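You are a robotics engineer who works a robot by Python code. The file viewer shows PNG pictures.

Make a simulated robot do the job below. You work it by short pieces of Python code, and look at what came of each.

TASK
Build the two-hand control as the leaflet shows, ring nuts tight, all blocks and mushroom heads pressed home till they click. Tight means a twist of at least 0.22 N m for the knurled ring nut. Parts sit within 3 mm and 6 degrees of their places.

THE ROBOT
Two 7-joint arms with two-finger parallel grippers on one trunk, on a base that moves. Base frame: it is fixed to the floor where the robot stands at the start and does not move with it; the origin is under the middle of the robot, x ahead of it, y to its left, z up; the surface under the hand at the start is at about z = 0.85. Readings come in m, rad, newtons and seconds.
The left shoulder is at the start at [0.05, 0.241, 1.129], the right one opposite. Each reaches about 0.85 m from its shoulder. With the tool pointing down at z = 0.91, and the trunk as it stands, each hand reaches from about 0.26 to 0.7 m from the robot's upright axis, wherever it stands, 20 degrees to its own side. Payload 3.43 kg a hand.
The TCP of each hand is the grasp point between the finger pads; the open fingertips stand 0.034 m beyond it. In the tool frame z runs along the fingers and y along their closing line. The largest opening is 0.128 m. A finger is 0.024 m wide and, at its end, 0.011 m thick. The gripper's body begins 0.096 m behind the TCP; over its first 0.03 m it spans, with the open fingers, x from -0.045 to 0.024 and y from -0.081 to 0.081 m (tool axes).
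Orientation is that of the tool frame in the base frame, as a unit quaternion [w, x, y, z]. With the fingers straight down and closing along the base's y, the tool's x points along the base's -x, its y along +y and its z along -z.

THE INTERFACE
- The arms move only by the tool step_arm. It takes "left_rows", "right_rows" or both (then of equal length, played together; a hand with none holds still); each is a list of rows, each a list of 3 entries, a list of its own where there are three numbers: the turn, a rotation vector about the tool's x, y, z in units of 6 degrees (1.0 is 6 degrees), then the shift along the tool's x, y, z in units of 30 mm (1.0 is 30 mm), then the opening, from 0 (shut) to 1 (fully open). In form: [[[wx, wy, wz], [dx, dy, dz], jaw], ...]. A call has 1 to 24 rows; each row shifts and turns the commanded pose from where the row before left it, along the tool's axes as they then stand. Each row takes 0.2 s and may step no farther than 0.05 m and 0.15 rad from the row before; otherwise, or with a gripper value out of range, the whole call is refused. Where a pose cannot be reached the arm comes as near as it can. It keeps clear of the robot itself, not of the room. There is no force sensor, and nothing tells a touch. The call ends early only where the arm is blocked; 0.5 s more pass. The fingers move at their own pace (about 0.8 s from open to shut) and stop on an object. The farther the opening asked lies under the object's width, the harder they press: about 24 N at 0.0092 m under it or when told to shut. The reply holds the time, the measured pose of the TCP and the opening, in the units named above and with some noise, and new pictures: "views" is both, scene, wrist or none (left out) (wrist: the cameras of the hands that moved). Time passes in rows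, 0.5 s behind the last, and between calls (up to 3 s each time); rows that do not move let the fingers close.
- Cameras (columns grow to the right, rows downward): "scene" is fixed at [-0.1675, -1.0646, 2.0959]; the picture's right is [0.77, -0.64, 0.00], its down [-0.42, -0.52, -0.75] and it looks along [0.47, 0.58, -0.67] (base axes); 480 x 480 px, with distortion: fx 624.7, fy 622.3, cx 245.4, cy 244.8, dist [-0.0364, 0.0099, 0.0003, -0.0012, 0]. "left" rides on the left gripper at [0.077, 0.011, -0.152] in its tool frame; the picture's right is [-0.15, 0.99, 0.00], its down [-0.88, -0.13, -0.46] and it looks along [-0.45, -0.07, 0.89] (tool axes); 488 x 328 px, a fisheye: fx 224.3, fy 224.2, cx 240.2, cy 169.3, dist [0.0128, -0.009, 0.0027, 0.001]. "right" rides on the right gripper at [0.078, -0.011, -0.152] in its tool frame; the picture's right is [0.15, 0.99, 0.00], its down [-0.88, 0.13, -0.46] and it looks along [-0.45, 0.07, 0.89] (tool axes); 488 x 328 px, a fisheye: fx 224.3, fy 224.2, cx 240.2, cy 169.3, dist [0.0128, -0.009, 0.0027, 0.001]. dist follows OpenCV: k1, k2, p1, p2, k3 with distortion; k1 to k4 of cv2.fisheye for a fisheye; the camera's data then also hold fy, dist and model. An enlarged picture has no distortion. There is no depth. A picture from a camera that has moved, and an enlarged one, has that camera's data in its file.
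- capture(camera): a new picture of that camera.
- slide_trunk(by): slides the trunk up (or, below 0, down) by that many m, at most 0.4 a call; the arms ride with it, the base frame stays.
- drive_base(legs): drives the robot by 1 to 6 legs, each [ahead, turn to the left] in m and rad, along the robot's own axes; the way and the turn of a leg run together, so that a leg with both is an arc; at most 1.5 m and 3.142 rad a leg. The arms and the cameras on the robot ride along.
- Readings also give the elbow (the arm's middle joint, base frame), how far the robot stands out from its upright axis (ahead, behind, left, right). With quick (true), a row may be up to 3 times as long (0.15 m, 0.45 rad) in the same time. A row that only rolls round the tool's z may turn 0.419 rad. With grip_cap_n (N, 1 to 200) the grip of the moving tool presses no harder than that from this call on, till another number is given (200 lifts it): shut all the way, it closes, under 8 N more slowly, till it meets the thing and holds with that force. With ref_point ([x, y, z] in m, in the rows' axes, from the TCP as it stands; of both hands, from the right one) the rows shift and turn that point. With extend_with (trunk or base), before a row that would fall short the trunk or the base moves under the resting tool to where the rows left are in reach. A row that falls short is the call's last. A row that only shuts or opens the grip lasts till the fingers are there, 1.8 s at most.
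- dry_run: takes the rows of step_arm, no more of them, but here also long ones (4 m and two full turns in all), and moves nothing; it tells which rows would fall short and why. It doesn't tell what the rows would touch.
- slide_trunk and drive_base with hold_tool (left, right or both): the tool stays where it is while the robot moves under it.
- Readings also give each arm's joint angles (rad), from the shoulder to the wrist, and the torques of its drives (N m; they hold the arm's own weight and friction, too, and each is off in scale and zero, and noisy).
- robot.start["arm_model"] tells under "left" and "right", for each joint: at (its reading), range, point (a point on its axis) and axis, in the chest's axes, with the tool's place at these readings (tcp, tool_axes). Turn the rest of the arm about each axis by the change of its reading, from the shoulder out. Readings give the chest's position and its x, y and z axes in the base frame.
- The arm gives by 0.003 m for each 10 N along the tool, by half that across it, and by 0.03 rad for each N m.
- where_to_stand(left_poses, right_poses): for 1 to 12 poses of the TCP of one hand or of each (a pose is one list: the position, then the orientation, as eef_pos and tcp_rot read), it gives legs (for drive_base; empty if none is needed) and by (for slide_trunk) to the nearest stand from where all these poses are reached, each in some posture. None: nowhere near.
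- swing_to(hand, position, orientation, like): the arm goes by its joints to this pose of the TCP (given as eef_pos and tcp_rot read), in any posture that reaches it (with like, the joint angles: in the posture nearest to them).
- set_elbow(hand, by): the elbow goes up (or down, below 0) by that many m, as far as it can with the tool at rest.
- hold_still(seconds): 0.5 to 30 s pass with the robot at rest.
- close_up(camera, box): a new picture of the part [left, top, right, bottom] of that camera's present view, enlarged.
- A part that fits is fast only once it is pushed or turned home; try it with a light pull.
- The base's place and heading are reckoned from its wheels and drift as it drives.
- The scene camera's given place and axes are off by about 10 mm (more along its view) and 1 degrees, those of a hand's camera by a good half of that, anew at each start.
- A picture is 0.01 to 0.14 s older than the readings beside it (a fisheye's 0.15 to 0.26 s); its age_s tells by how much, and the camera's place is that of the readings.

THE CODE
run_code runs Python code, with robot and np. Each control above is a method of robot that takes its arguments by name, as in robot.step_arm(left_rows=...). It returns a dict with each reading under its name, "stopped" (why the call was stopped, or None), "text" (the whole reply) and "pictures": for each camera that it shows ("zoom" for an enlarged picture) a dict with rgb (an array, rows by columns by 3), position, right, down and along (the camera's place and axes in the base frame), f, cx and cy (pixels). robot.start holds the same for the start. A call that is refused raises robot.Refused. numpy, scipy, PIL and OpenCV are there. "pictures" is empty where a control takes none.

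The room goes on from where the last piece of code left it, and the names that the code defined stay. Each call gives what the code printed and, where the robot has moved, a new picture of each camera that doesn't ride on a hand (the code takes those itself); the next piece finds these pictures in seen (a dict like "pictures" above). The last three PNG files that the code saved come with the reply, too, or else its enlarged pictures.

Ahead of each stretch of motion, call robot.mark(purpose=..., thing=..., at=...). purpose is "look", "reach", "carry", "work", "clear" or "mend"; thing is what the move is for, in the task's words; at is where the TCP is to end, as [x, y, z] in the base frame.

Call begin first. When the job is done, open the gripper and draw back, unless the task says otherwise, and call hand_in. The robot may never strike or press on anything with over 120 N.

Request:
begin()

```text
The code runs in /workdir/runs/start0.
time: 0.0
left_eef_pos: [0.3394, 0.1521, 1.1514]
left_tcp_rot: [0.001, 0.0, 1.0, 0.0]
left_grip_width: 0.1283
left_joint angles: [2.037, 0.649, -1.246, 1.855, 2.149, -2.004, 1.4]
left_joint torques: [10.32, -0.78, 4.72, -2.38, 0.0, -0.09, -0.06]
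left_elbow: [0.2779, 0.4134, 1.2493]
right_eef_pos: [0.3283, -0.1772, 1.1849]
right_tcp_rot: [0.0, 0.001, 1.0, 0.001]
right_grip_width: 0.1281
right_joint angles: [2.22, 0.714, -1.367, 1.81, 2.257, -2.011, 1.309]
right_joint torques: [9.91, -1.52, 4.84, -2.24, 0.04, -0.01, -0.02]
right_elbow: [0.2448, -0.4286, 1.2796]
trunk travel left (down, up): [-0.3, 0.101]
robot x, y, heading: [0.0007, -0.0022, 0.003]
stands out: [0.385, 0.28, 0.48, 0.495]
chest position: [-0.0001, -0.0002, 1.1291]
chest axes: [[1.0, 0.0, 0.0], [0.0, 1.0, 0.0], [0.0, 0.0, 1.0]]
at 0 s; pictures: scene
```

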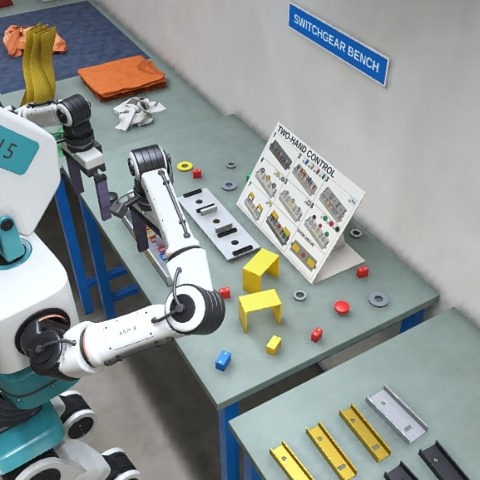

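```python
from PIL import Image
import cv2
print(robot.start.keys())
def save(p,name,scale=1):
    im=Image.fromarray(p['rgb'])
    if scale!=1: im=im.resize((int(im.width*scale),int(im.height*scale)),Image.LANCZOS)
    im.save(name)
r=robot.close_up(camera='scene',box=[230,115,375,290]); z=r['pictures']['zoom']; print(r['text'], z['rgb'].shape); save(z,'leaf.png')
r=robot.capture(camera='left'); print(r['text']); save(r['pictures']['left'],'l.png',2)
r=robot.capture(camera='right'); save(r['pictures']['right'],'r.png',2)
print(robot.start['arm_model'])
```

```text
dict_keys(['stopped', 'text', 'time', 'left_eef_pos', 'left_tcp_rot', 'left_grip_width', 'left_joint angles', 'left_joint torques', 'left_elbow', 'right_eef_pos', 'right_tcp_rot', 'right_grip_width', 'right_joint angles', 'right_joint torques', 'right_elbow', 'trunk travel left (down, up)', 'robot x, y, heading', 'stands out', 'chest position', 'chest axes', 'pictures', 'arm_model'])
2.72 times; it has an f, cx and cy of its own (480, 480, 3)
taken
{'left': {'at': [2.0361, 0.64979, -1.24669, 1.85616, 2.14798, -2.00346, 1.39993], 'range': [[-1.15192, 2.96706], [-0.40143, 2.56563], [-2.56563, 2.56563], [0.03491, 2.51327], [-2.86234, 2.86234], [-2.00713, 2.00713], [-3.00197, 3.00197]], 'point': [[0.05, 0.1767, 0.0], [0.05, 0.2411, 0.0], [0.1162, 0.2974, 0.0332], [0.278, 0.4136, 0.1216], [0.3086, 0.3351, 0.1717], [0.3401, 0.1526, 0.2573], [0.3401, 0.1526, 0.2023]], 'axis': [[0.0, -1.0, 0.0], [-0.4486, 0.0, 0.8937], [-0.7116, -0.605, -0.3572], [0.5974, -0.2535, -0.7608], [-0.1544, 0.8946, -0.4194], [-0.9854, -0.17, 0.0001], [0.0001, 0.0001, 1.0]], 'slides': [False, False, False, False, False, False, False], 'tcp': [0.34, 0.1526, 0.0213], 'tool_axes': [[-1.0, 0.0, 0.0001], [0.0, 1.0, -0.0001], [-0.0001, -0.0001, -1.0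]]}, 'right': {'at': [2.22006, 0.71471, -1.36659, 1.80903, 2.25706, -2.00992, 1.30882], 'range': [[-1.15192, 2.96706], [-0.40143, 2.56563], [-2.56563, 2.56563], [0.03491, 2.51327], [-2.86234, 2.86234], [-2.00713, 2.00713], [-3.00197, 3.00197]], 'point': [[0.05, -0.1768, 0.0], [0.05, -0.2412, 0.0], [0.106, -0.3021, 0.0425], [0.2443, -0.4295, 0.1525], [0.2804, -0.3549, 0.2049], [0.3285, -0.1767, 0.2919], [0.3285, -0.1767, 0.2369]], 'axis': [[0.0, -1.0, 0.0], [0.6046, 0.0, -0.7966], [0.6017, -0.6554, 0.4566], [-0.6979, -0.1532, 0.6996], [0.2355, 0.8734, 0.4262], [0.9655, -0.2605, 0.0004], [0.0006, 0.001, -1.0]], 'slides': [False, False, False, False, False, False, False], 'tcp': [0.3286, -0.1765, 0.0559], 'tool_axes': [[-1.0, 0.0016, -0.0006], [0.0016, 1.0, 0.001], [0.0006, 0.001, -1.0]]}}
at 0 s; pictures: leaf.png, l.png, r.png
```

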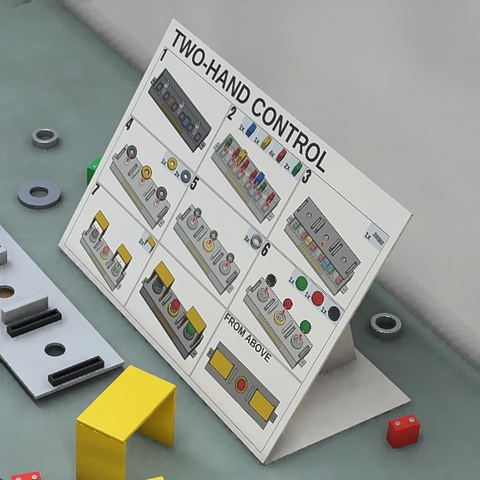

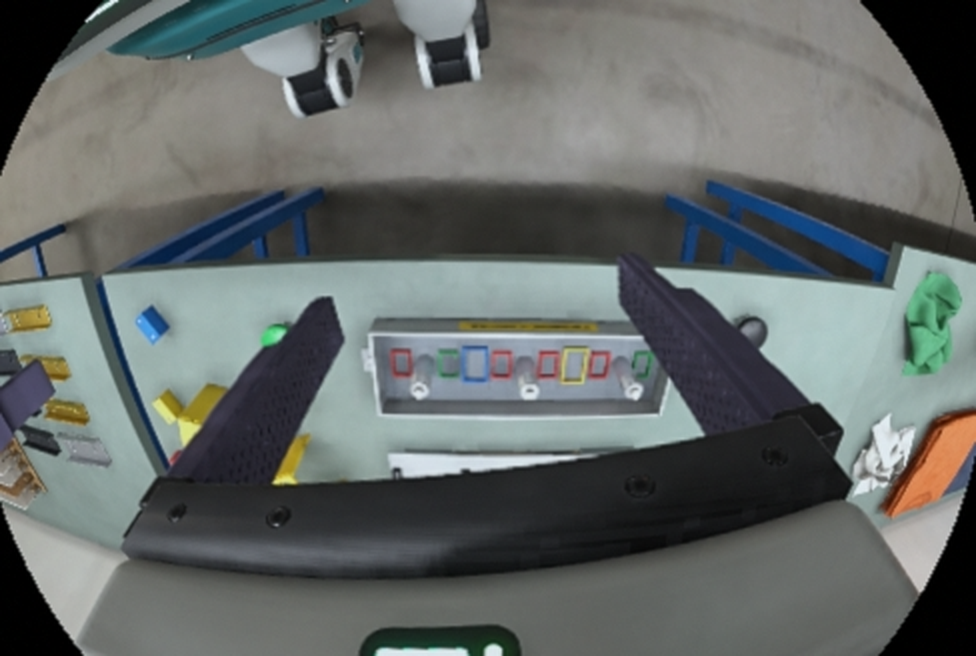

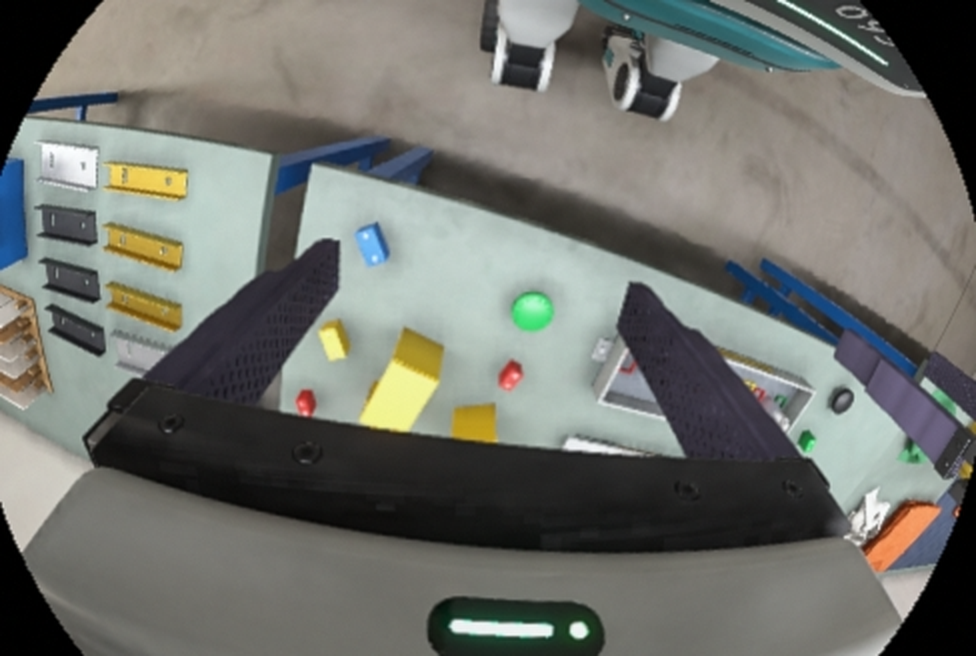

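```python
def zoom(cam,box,name=None,scale=2):
    r=robot.close_up(camera=cam,box=list(box)); z=r['pictures']['zoom']
    if name: save(z,name,scale)
    return z
z1=zoom('scene',[255,125,335,205],'z1.png')
z2=zoom('scene',[235,160,315,240],'z2.png')
z3=zoom('scene',[285,160,365,240],'z3.png')
print({k:v for k,v in z1.items() if k!='rgb'})
```

```text
{'position': array([-0.1675, -1.0646,  2.0959]), 'right': array([ 0.7723, -0.6353,  0.    ]), 'down': array([-0.4237, -0.5151, -0.7451]), 'along': array([ 0.4733,  0.5754, -0.667 ]), 'f': 3719.4, 'cx': -56.2, 'cy': 717.7, 'age_s': 0.059}
at 0 s; pictures: z1.png, z2.png, z3.png
```

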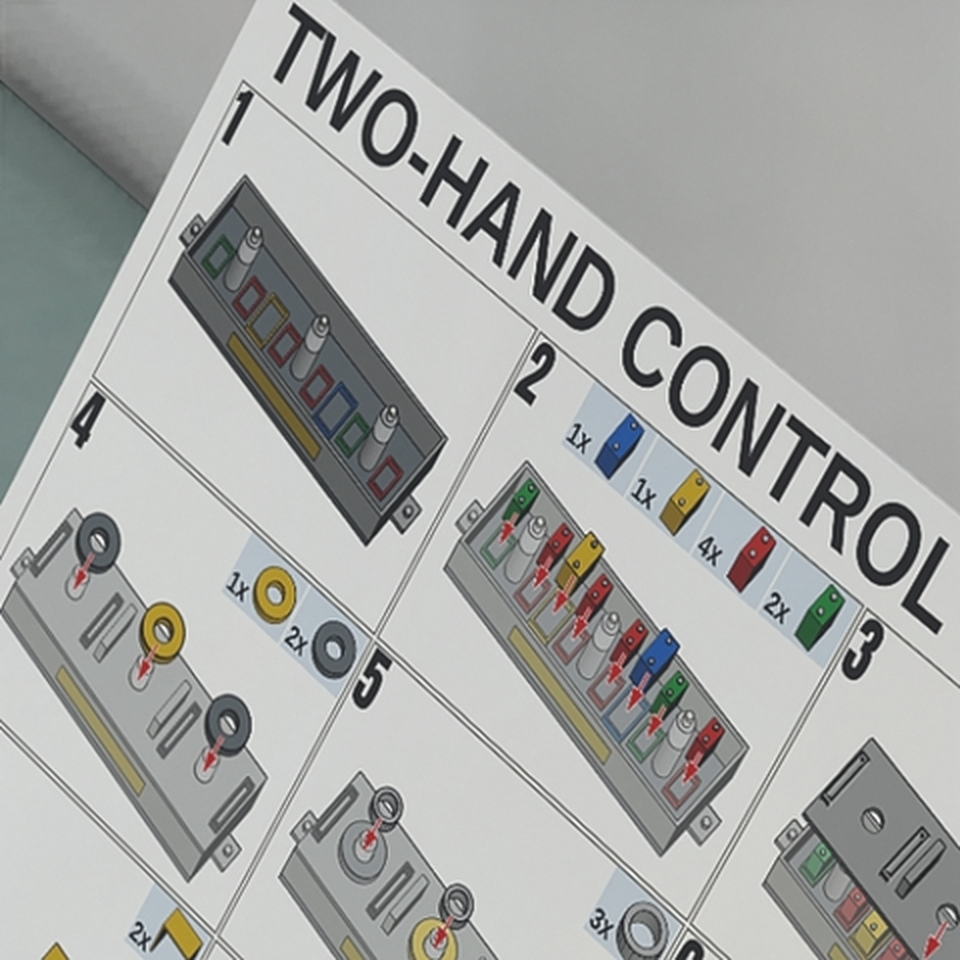

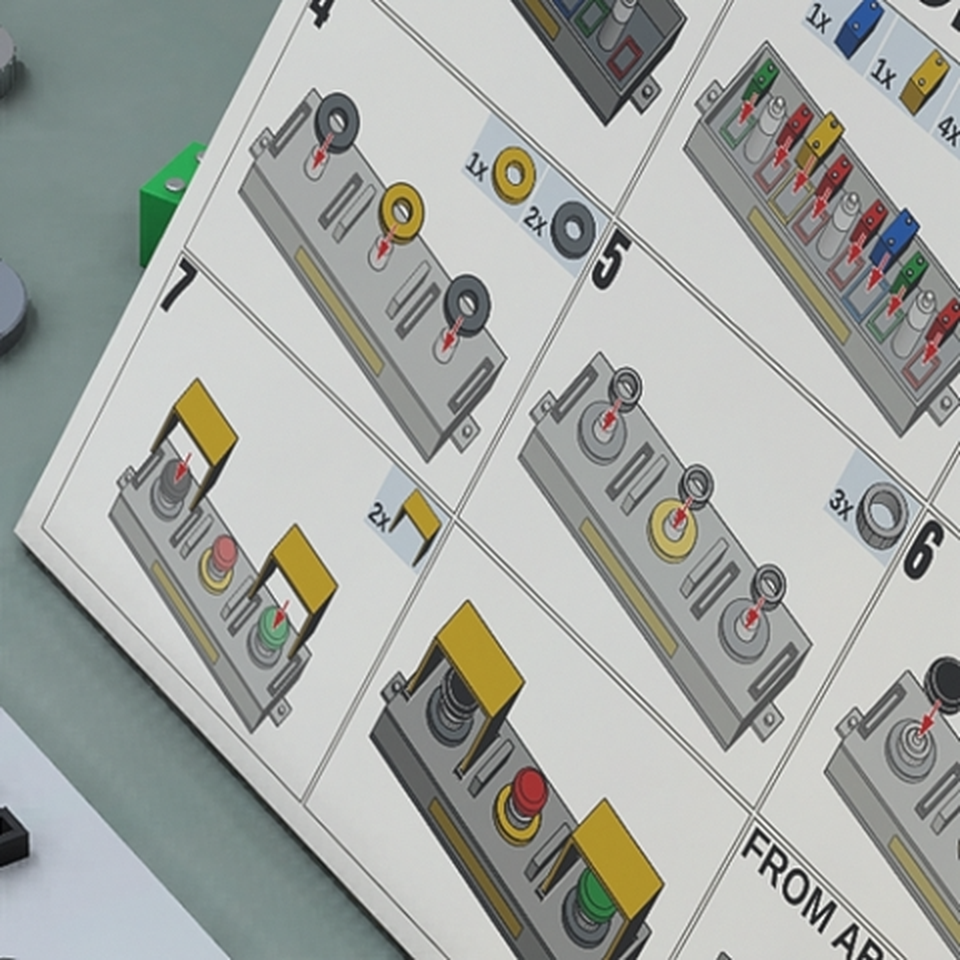

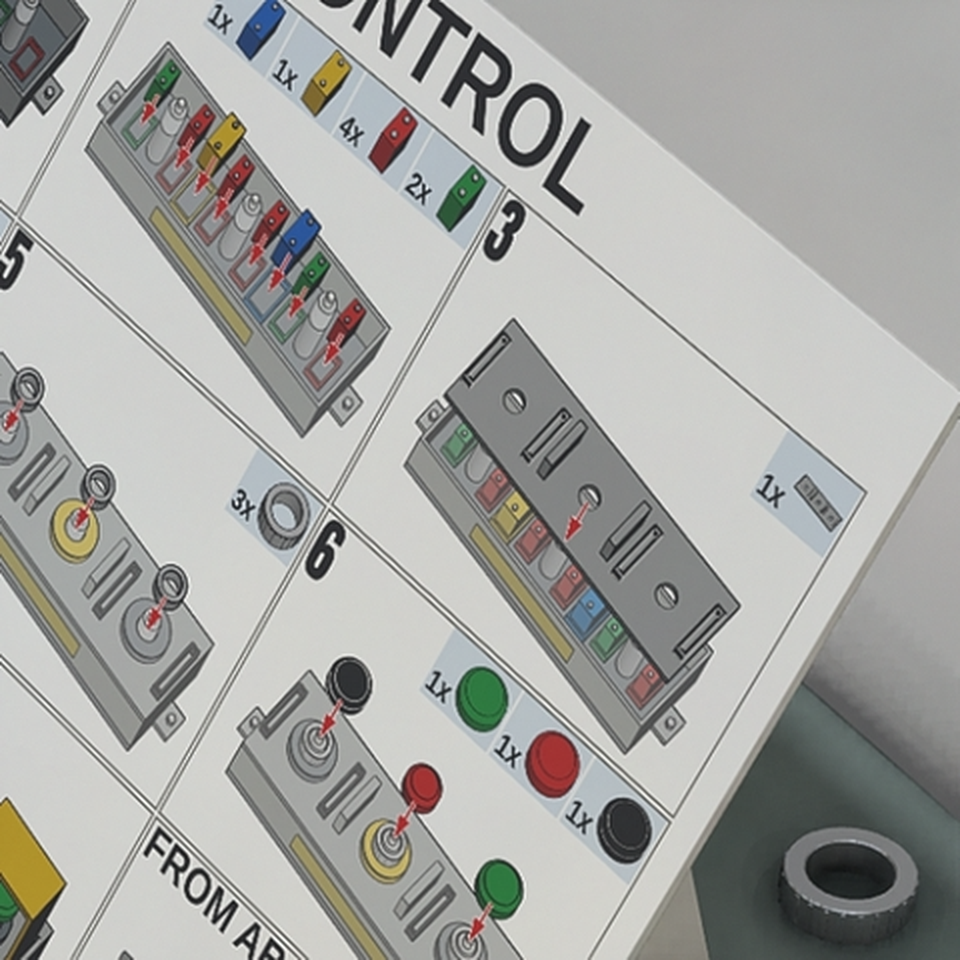

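```python
# mosaic of the scene at 6x (undistorted pinhole)
def mosaic(cam,box,step=76,size=80):
    x0,y0,x1,y1=box
    tiles=[]
    for y in np.arange(y0,y1,step):
        for x in np.arange(x0,x1,step):
            xx=min(x,480-size); yy=min(y,480-size)
            tiles.append(zoom(cam,[xx,yy,xx+size,yy+size]))
    F=3720.0
    # canvas coords: u=F*xn+ox
    lo=np.array([1e9,1e9]);hi=-lo
    for t in tiles:
        h,w=t['rgb'].shape[:2]
        a=np.array([-t['cx'],-t['cy']])/t['f']*F; b=np.array([w-t['cx'],h-t['cy']])/t['f']*F
        lo=np.minimum(lo,a);hi=np.maximum(hi,b)
    W,H=(hi-lo).astype(int)
    C=np.zeros((H,W,3),np.uint8)
    for t in tiles:
        s=F/t['f']
        M=np.array([[s,0,-t['cx']*s-lo[0]],[0,s,-t['cy']*s-lo[1]]])
        w=cv2.warpAffine(t['rgb'],M,(W,H),flags=cv2.INTER_CUBIC)
        m=cv2.warpAffine(np.full(t['rgb'].shape[:2],255,np.uint8),M,(W,H))>254
        m=cv2.erode(m.astype(np.uint8),np.ones((3,3)))>0
        C[m]=w[m]
    d=dict(tiles[0]); d.update(rgb=C,f=F,cx=-lo[0],cy=-lo[1])
    return d
M0=mosaic('scene',[140,110,400,390])
print(M0['rgb'].shape,M0['cx'],M0['cy'])
save(M0,'mos.png')
```

```text
(1853, 1846, 3) 630.6902311546958 811.1240362505072
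at 0 s; pictures: mos.png
```

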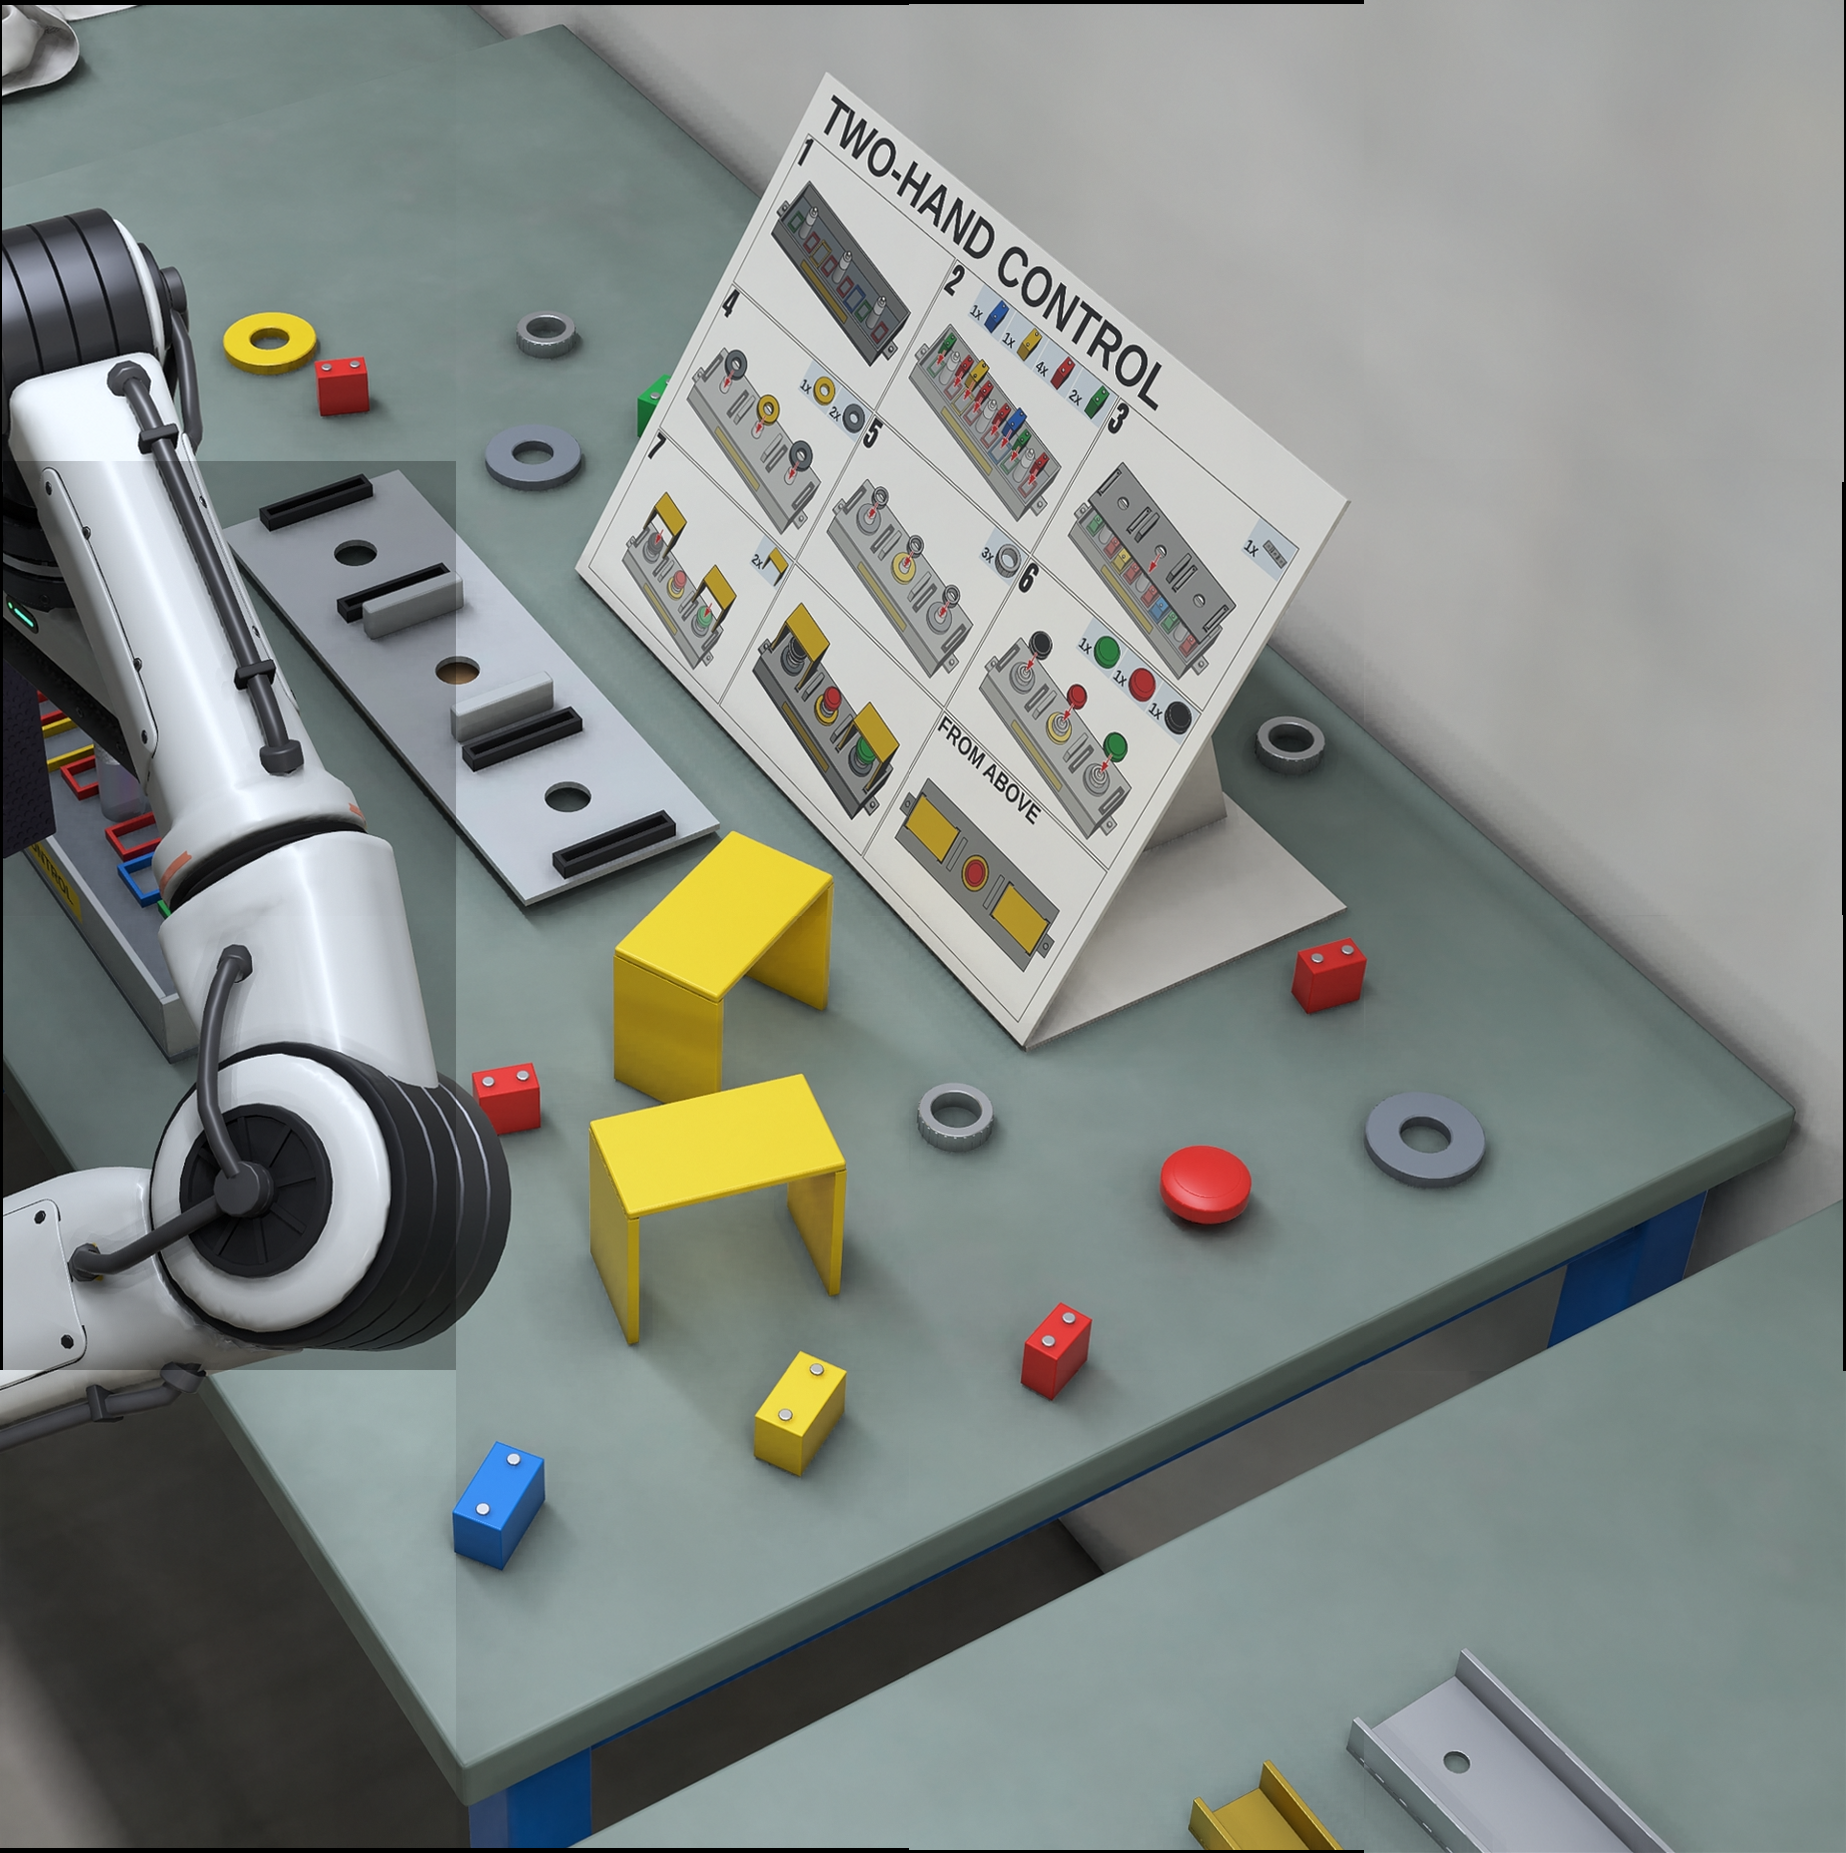

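```python
src=np.float32([[826,72],[1348,501],[1026,1047],[577,570]]); W,H=1600,1200
Hm=cv2.getPerspectiveTransform(src,np.float32([[0,0],[W,0],[W,H],[0,H]]))
Image.fromarray(cv2.warpPerspective(M0['rgb'],Hm,(W,H),flags=cv2.INTER_CUBIC)).save('leaf.png')
zl=zoom('left',[175,125,345,245],'zl.png'); print(zl['rgb'].shape,{k:v for k,v in zl.items() if k!='rgb'})
zl2=zoom('left',[180,150,270,215],'zl2.png')
```

```text
(488, 488, 3) {'position': array([0.2632, 0.1632, 1.3026]), 'right': array([ 0.1466,  0.9892, -0.    ]), 'down': array([ 0.8812, -0.1305,  0.4544]), 'along': array([ 0.4494, -0.0666, -0.8909]), 'f': 584.2, 'cx': 181.4, 'cy': 196.0, 'age_s': 0.232}
at 0 s; pictures: leaf.png, zl.png, zl2.png
```

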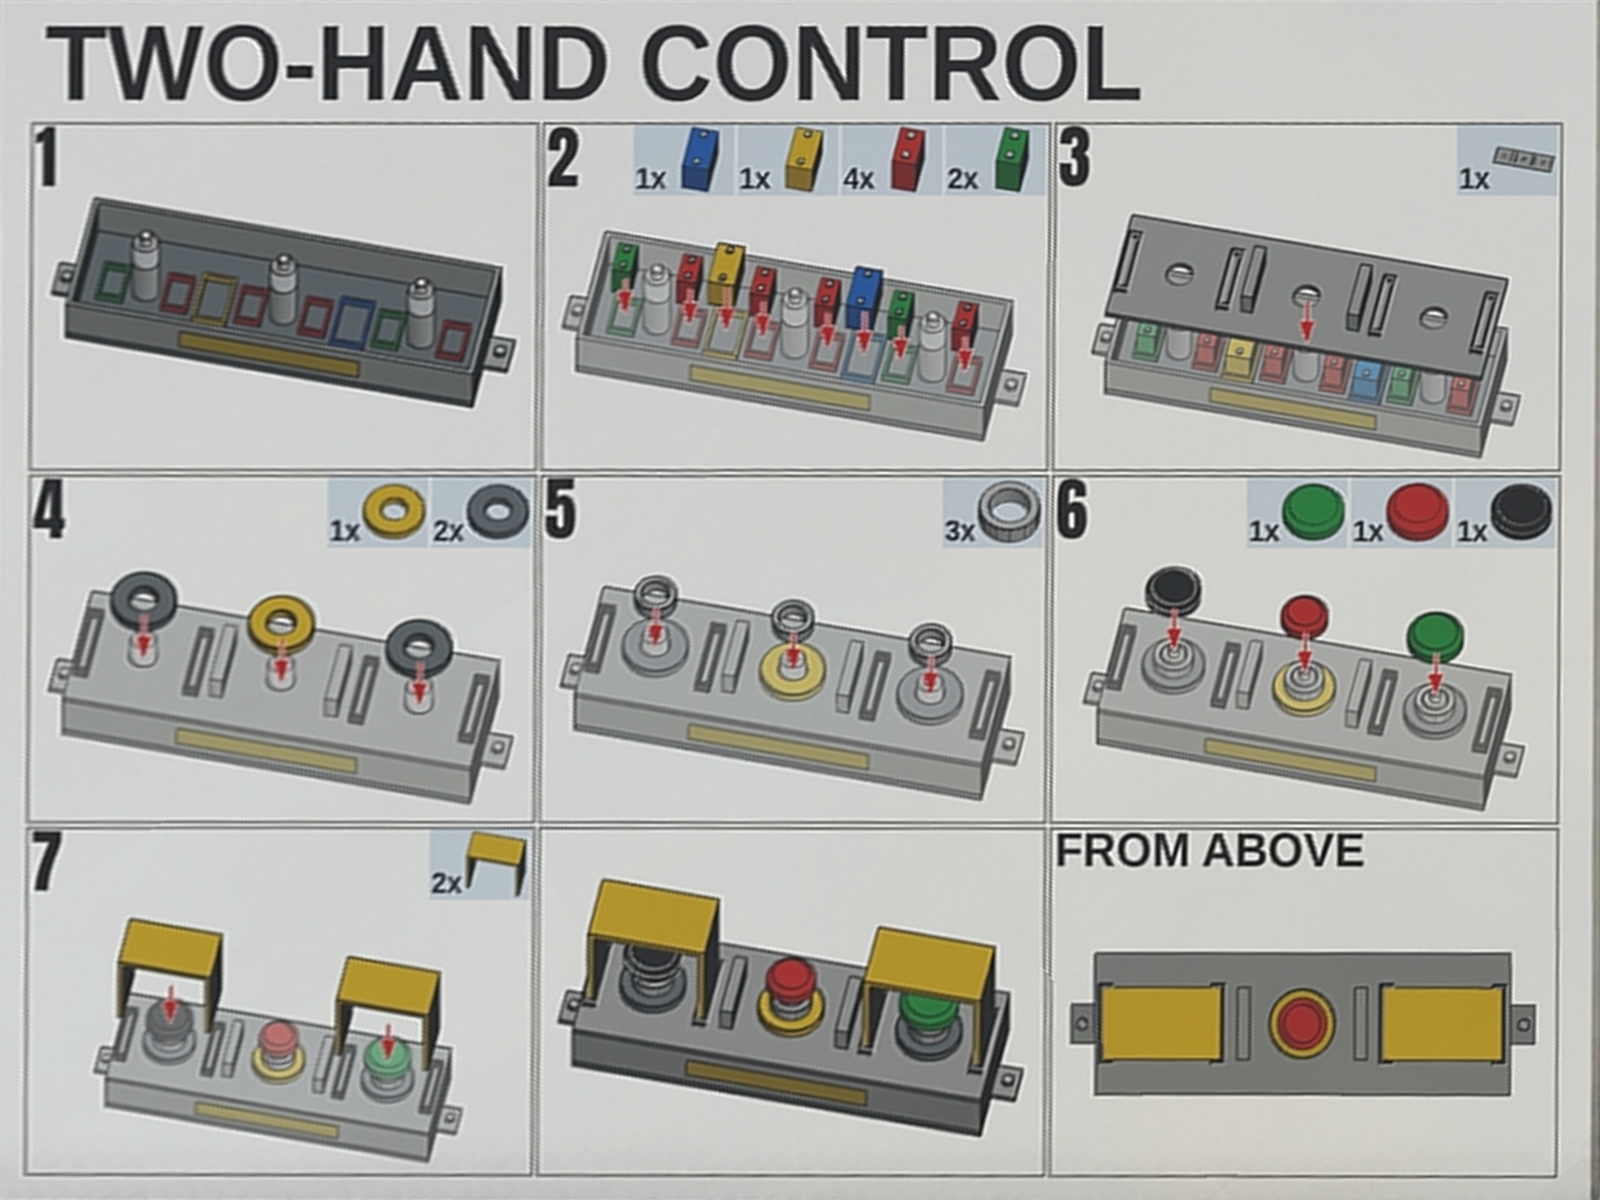

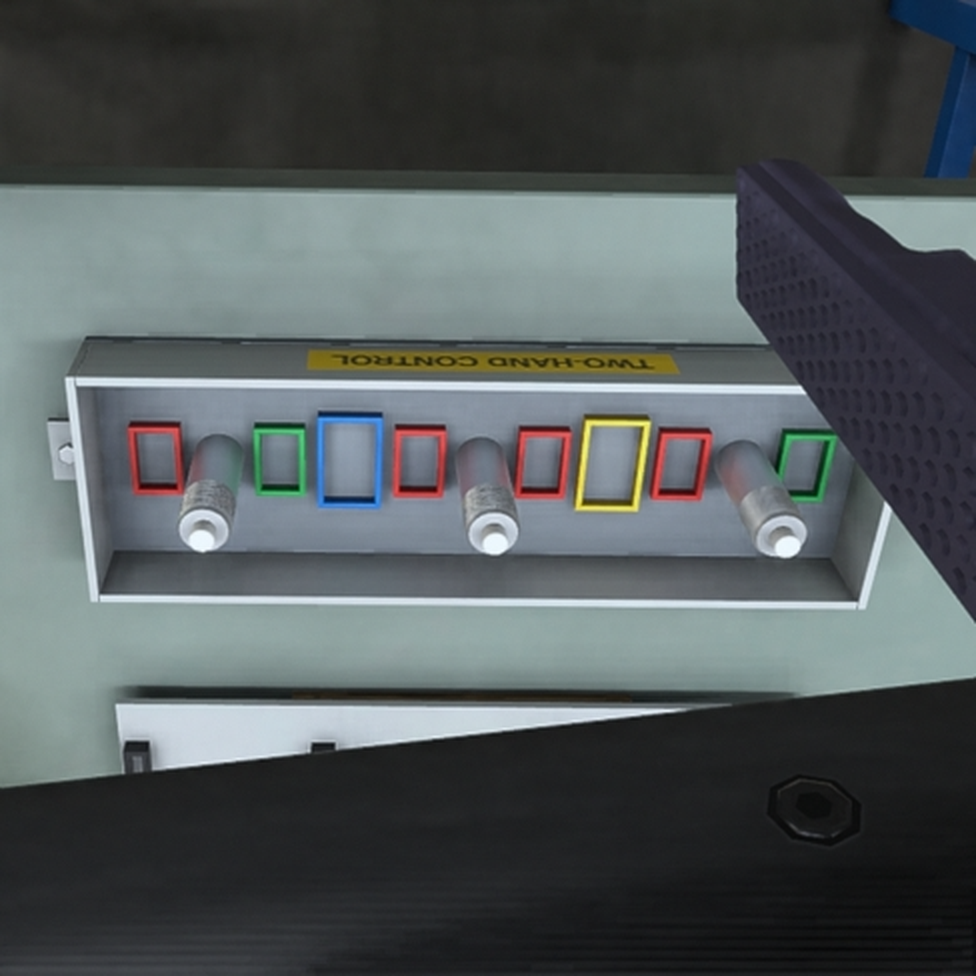

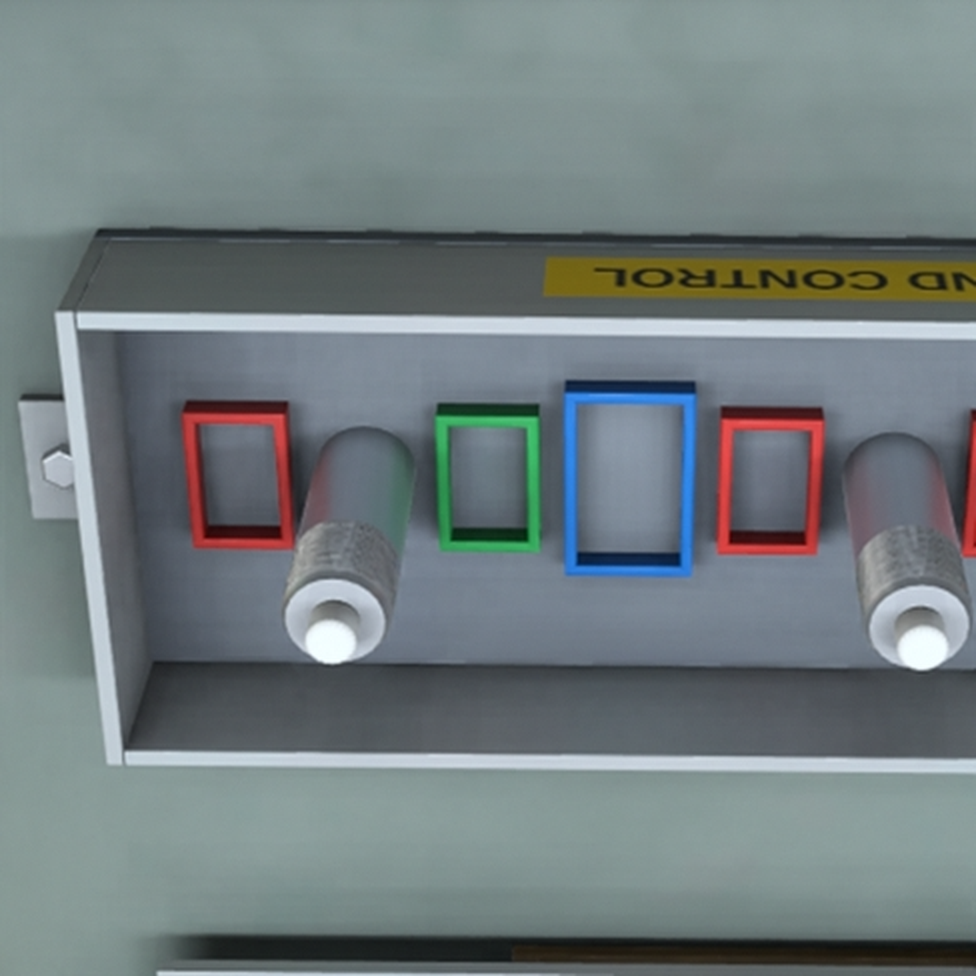

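```python
from scipy.spatial.transform import Rotation as Rot
from scipy.optimize import least_squares
FISH=dict(f=224.3,fy=224.2,cx=240.2,cy=169.3,dist=[0.0128,-0.009,0.0027,0.001])
def camR(p): 
    R=np.array([p['right'],p['down'],p['along']],float).T
    u,s,vt=np.linalg.svd(R); return u@vt
def proj(p,X):
    X=np.atleast_2d(X); c=(X-p['position'])@camR(p)
    if p.get('model')=='fisheye' or (p.get('dist') is not None and len(p['dist'])==4):
        r=np.hypot(c[:,0],c[:,1]); th=np.arctan2(r,c[:,2]); k=p['dist']
        td=th*(1+k[0]*th**2+k[1]*th**4+k[2]*th**6+k[3]*th**8); s=td/np.maximum(r,1e-9)
        return np.c_[p['f']*c[:,0]*s+p['cx'],p.get('fy',p['f'])*c[:,1]*s+p['cy']]
    x=c[:,0]/c[:,2]; y=c[:,1]/c[:,2]
    if p.get('dist') is not None:
        k1,k2,p1,p2,k3=p['dist']; r2=x*x+y*y; d=1+k1*r2+k2*r2**2+k3*r2**3
        x,y=x*d+2*p1*x*y+p2*(r2+2*x*x),y*d+p1*(r2+2*y*y)+2*p2*x*y
    uv=np.c_[p['f']*x+p['cx'],p.get('fy',p['f'])*y+p['cy']]
    uv[c[:,2]<=0]=-1e4
    return uv
def ray(p,uv):
    uv=np.atleast_2d(np.array(uv,float))
    x=(uv[:,0]-p['cx'])/p['f']; y=(uv[:,1]-p['cy'])/p.get('fy',p['f'])
    if p.get('dist') is not None and len(p['dist'])==4:
        td=np.hypot(x,y); th=td.copy(); k=p['dist']
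        for i in range(20): th=td/(1+k[0]*th**2+k[1]*th**4+k[2]*th**6+k[3]*th**8)
        s=np.sin(th)/np.maximum(td,1e-9); c=np.c_[x*s,y*s,np.cos(th)]
    else:
        if p.get('dist') is not None:
            q=cv2.undistortPoints(np.c_[x,y].reshape(-1,1,2),np.eye(3),np.array(p['dist'],float)).reshape(-1,2); x,y=q.T
        c=np.c_[x,y,np.ones_like(x)]
    d=c@camR(p).T; return d/np.linalg.norm(d,axis=1)[:,None]
def onz(p,uv,z):
    d=ray(p,uv); return p['position']+d*((z-p['position'][2])/d[:,2])[:,None]
def ortho(p,xr,yr,z,res=0.001):
    # picture: up = +x, right = -y
    xs=np.arange(xr[1],xr[0],-res); ys=np.arange(yr[1],yr[0],-res)
    Y,X=np.meshgrid(ys,xs); uv=proj(p,np.c_[X.ravel(),Y.ravel(),np.full(X.size,z)]).astype(np.float32)
    return cv2.remap(p['rgb'],uv[:,0].reshape(X.shape),uv[:,1].reshape(X.shape),cv2.INTER_CUBIC)
def grid(im,xr,yr,res,st=0.05):
    im=im.copy()
    for x in np.arange(np.ceil(xr[0]/st)*st,xr[1],st):
        v=int(round((xr[1]-x)/res)); ov=im.copy(); cv2.line(ov,(0,v),(im.shape[1],v),(255,0,255),1); im=cv2.addWeighted(im,.7,ov,.3,0); cv2.putText(im,'%.3g'%round(x,3),(2,v-2),0,0.45,(255,255,255),1)
    for y in np.arange(np.ceil(yr[0]/st)*st,yr[1],st):
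        u=int(round((yr[1]-y)/res)); ov=im.copy(); cv2.line(ov,(u,0),(u,im.shape[0]),(255,0,255),1); im=cv2.addWeighted(im,.7,ov,.3,0); cv2.putText(im,'%.3g'%round(y,3),(u+2,12),0,0.45,(255,255,255),1)
    return im
L0=robot.capture(camera='left')['pictures']['left']; R0=robot.capture(camera='right')['pictures']['right']
print({k:v for k,v in L0.items() if k!='rgb'})
xr=(0.25,0.95); yr=(-0.55,0.65)
for p,n in ((M0,'os'),(L0,'ol'),(R0,'or')):
    Image.fromarray(grid(ortho(p,xr,yr,0.85,0.001),xr,yr,0.001)).save(n+'.png')
```

```text
{'position': array([0.2632, 0.1632, 1.3026]), 'right': array([ 0.1466,  0.9892, -0.    ]), 'down': array([ 0.8812, -0.1305,  0.4544]), 'along': array([ 0.4494, -0.0666, -0.8909]), 'f': 224.3, 'cx': 240.2, 'cy': 169.3, 'fy': 224.2, 'dist': array([ 0.0128, -0.009 ,  0.0027,  0.001 ]), 'model': 'fisheye', 'age_s': 0.232}
at 0 s; pictures: os.png, ol.png, or.png
```

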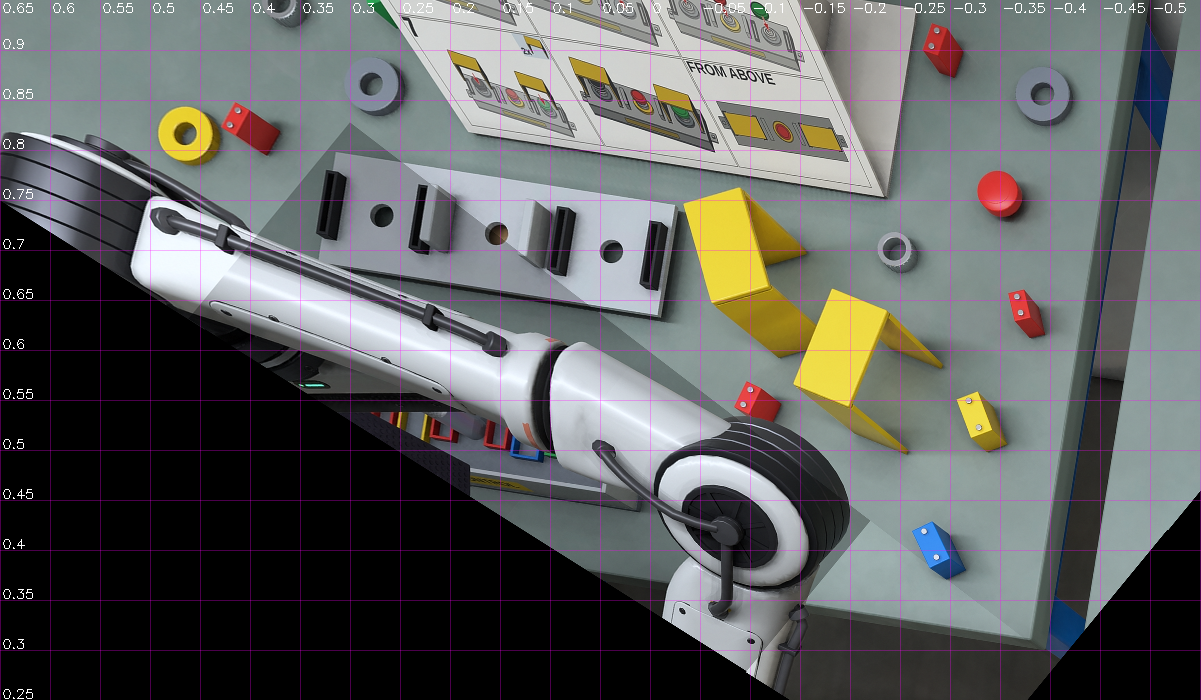

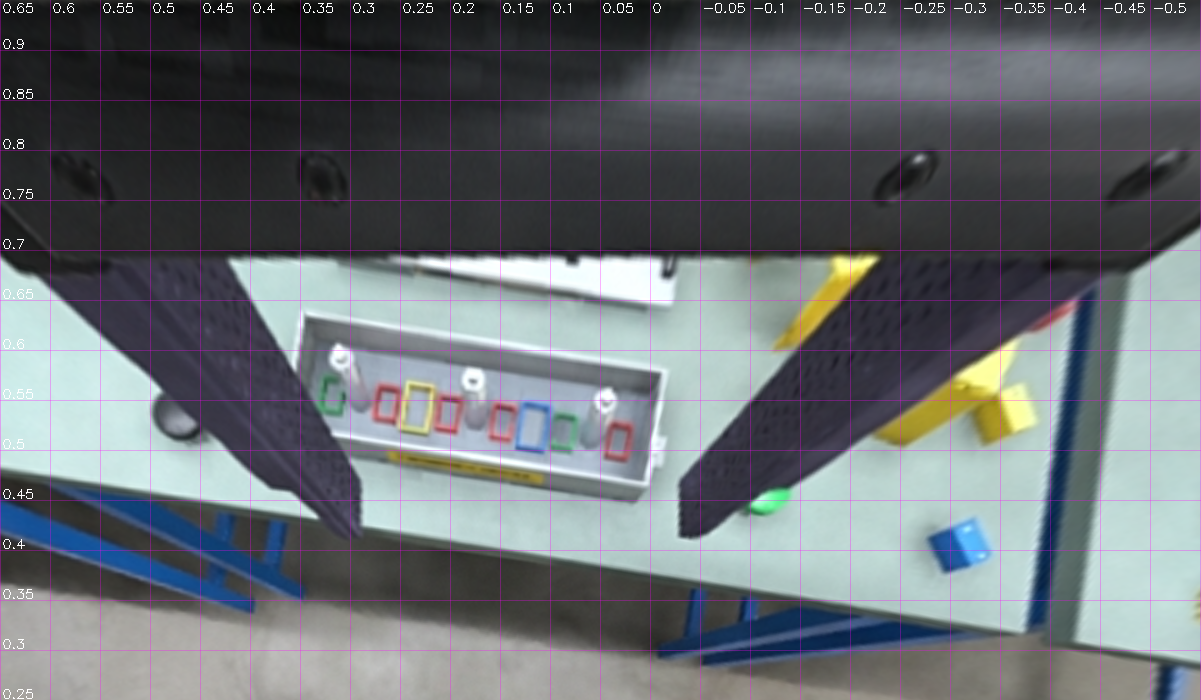

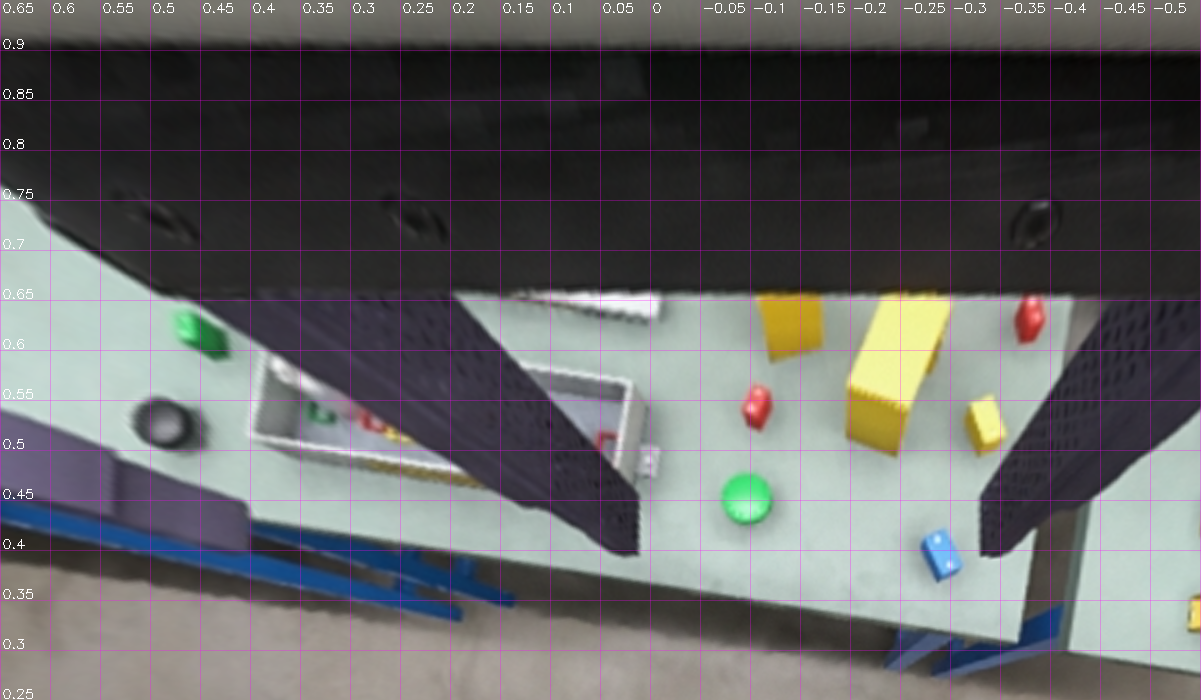

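```python
za=zoom('scene',[0,150,330,480],'za.png',2.5)
zb=zoom('left',[60,0,420,170],'zb.png',2.5)
zc=zoom('right',[100,0,440,170],'zc.png',2.5)
```

```text
at 0 s; pictures: za.png, zb.png, zc.png
```

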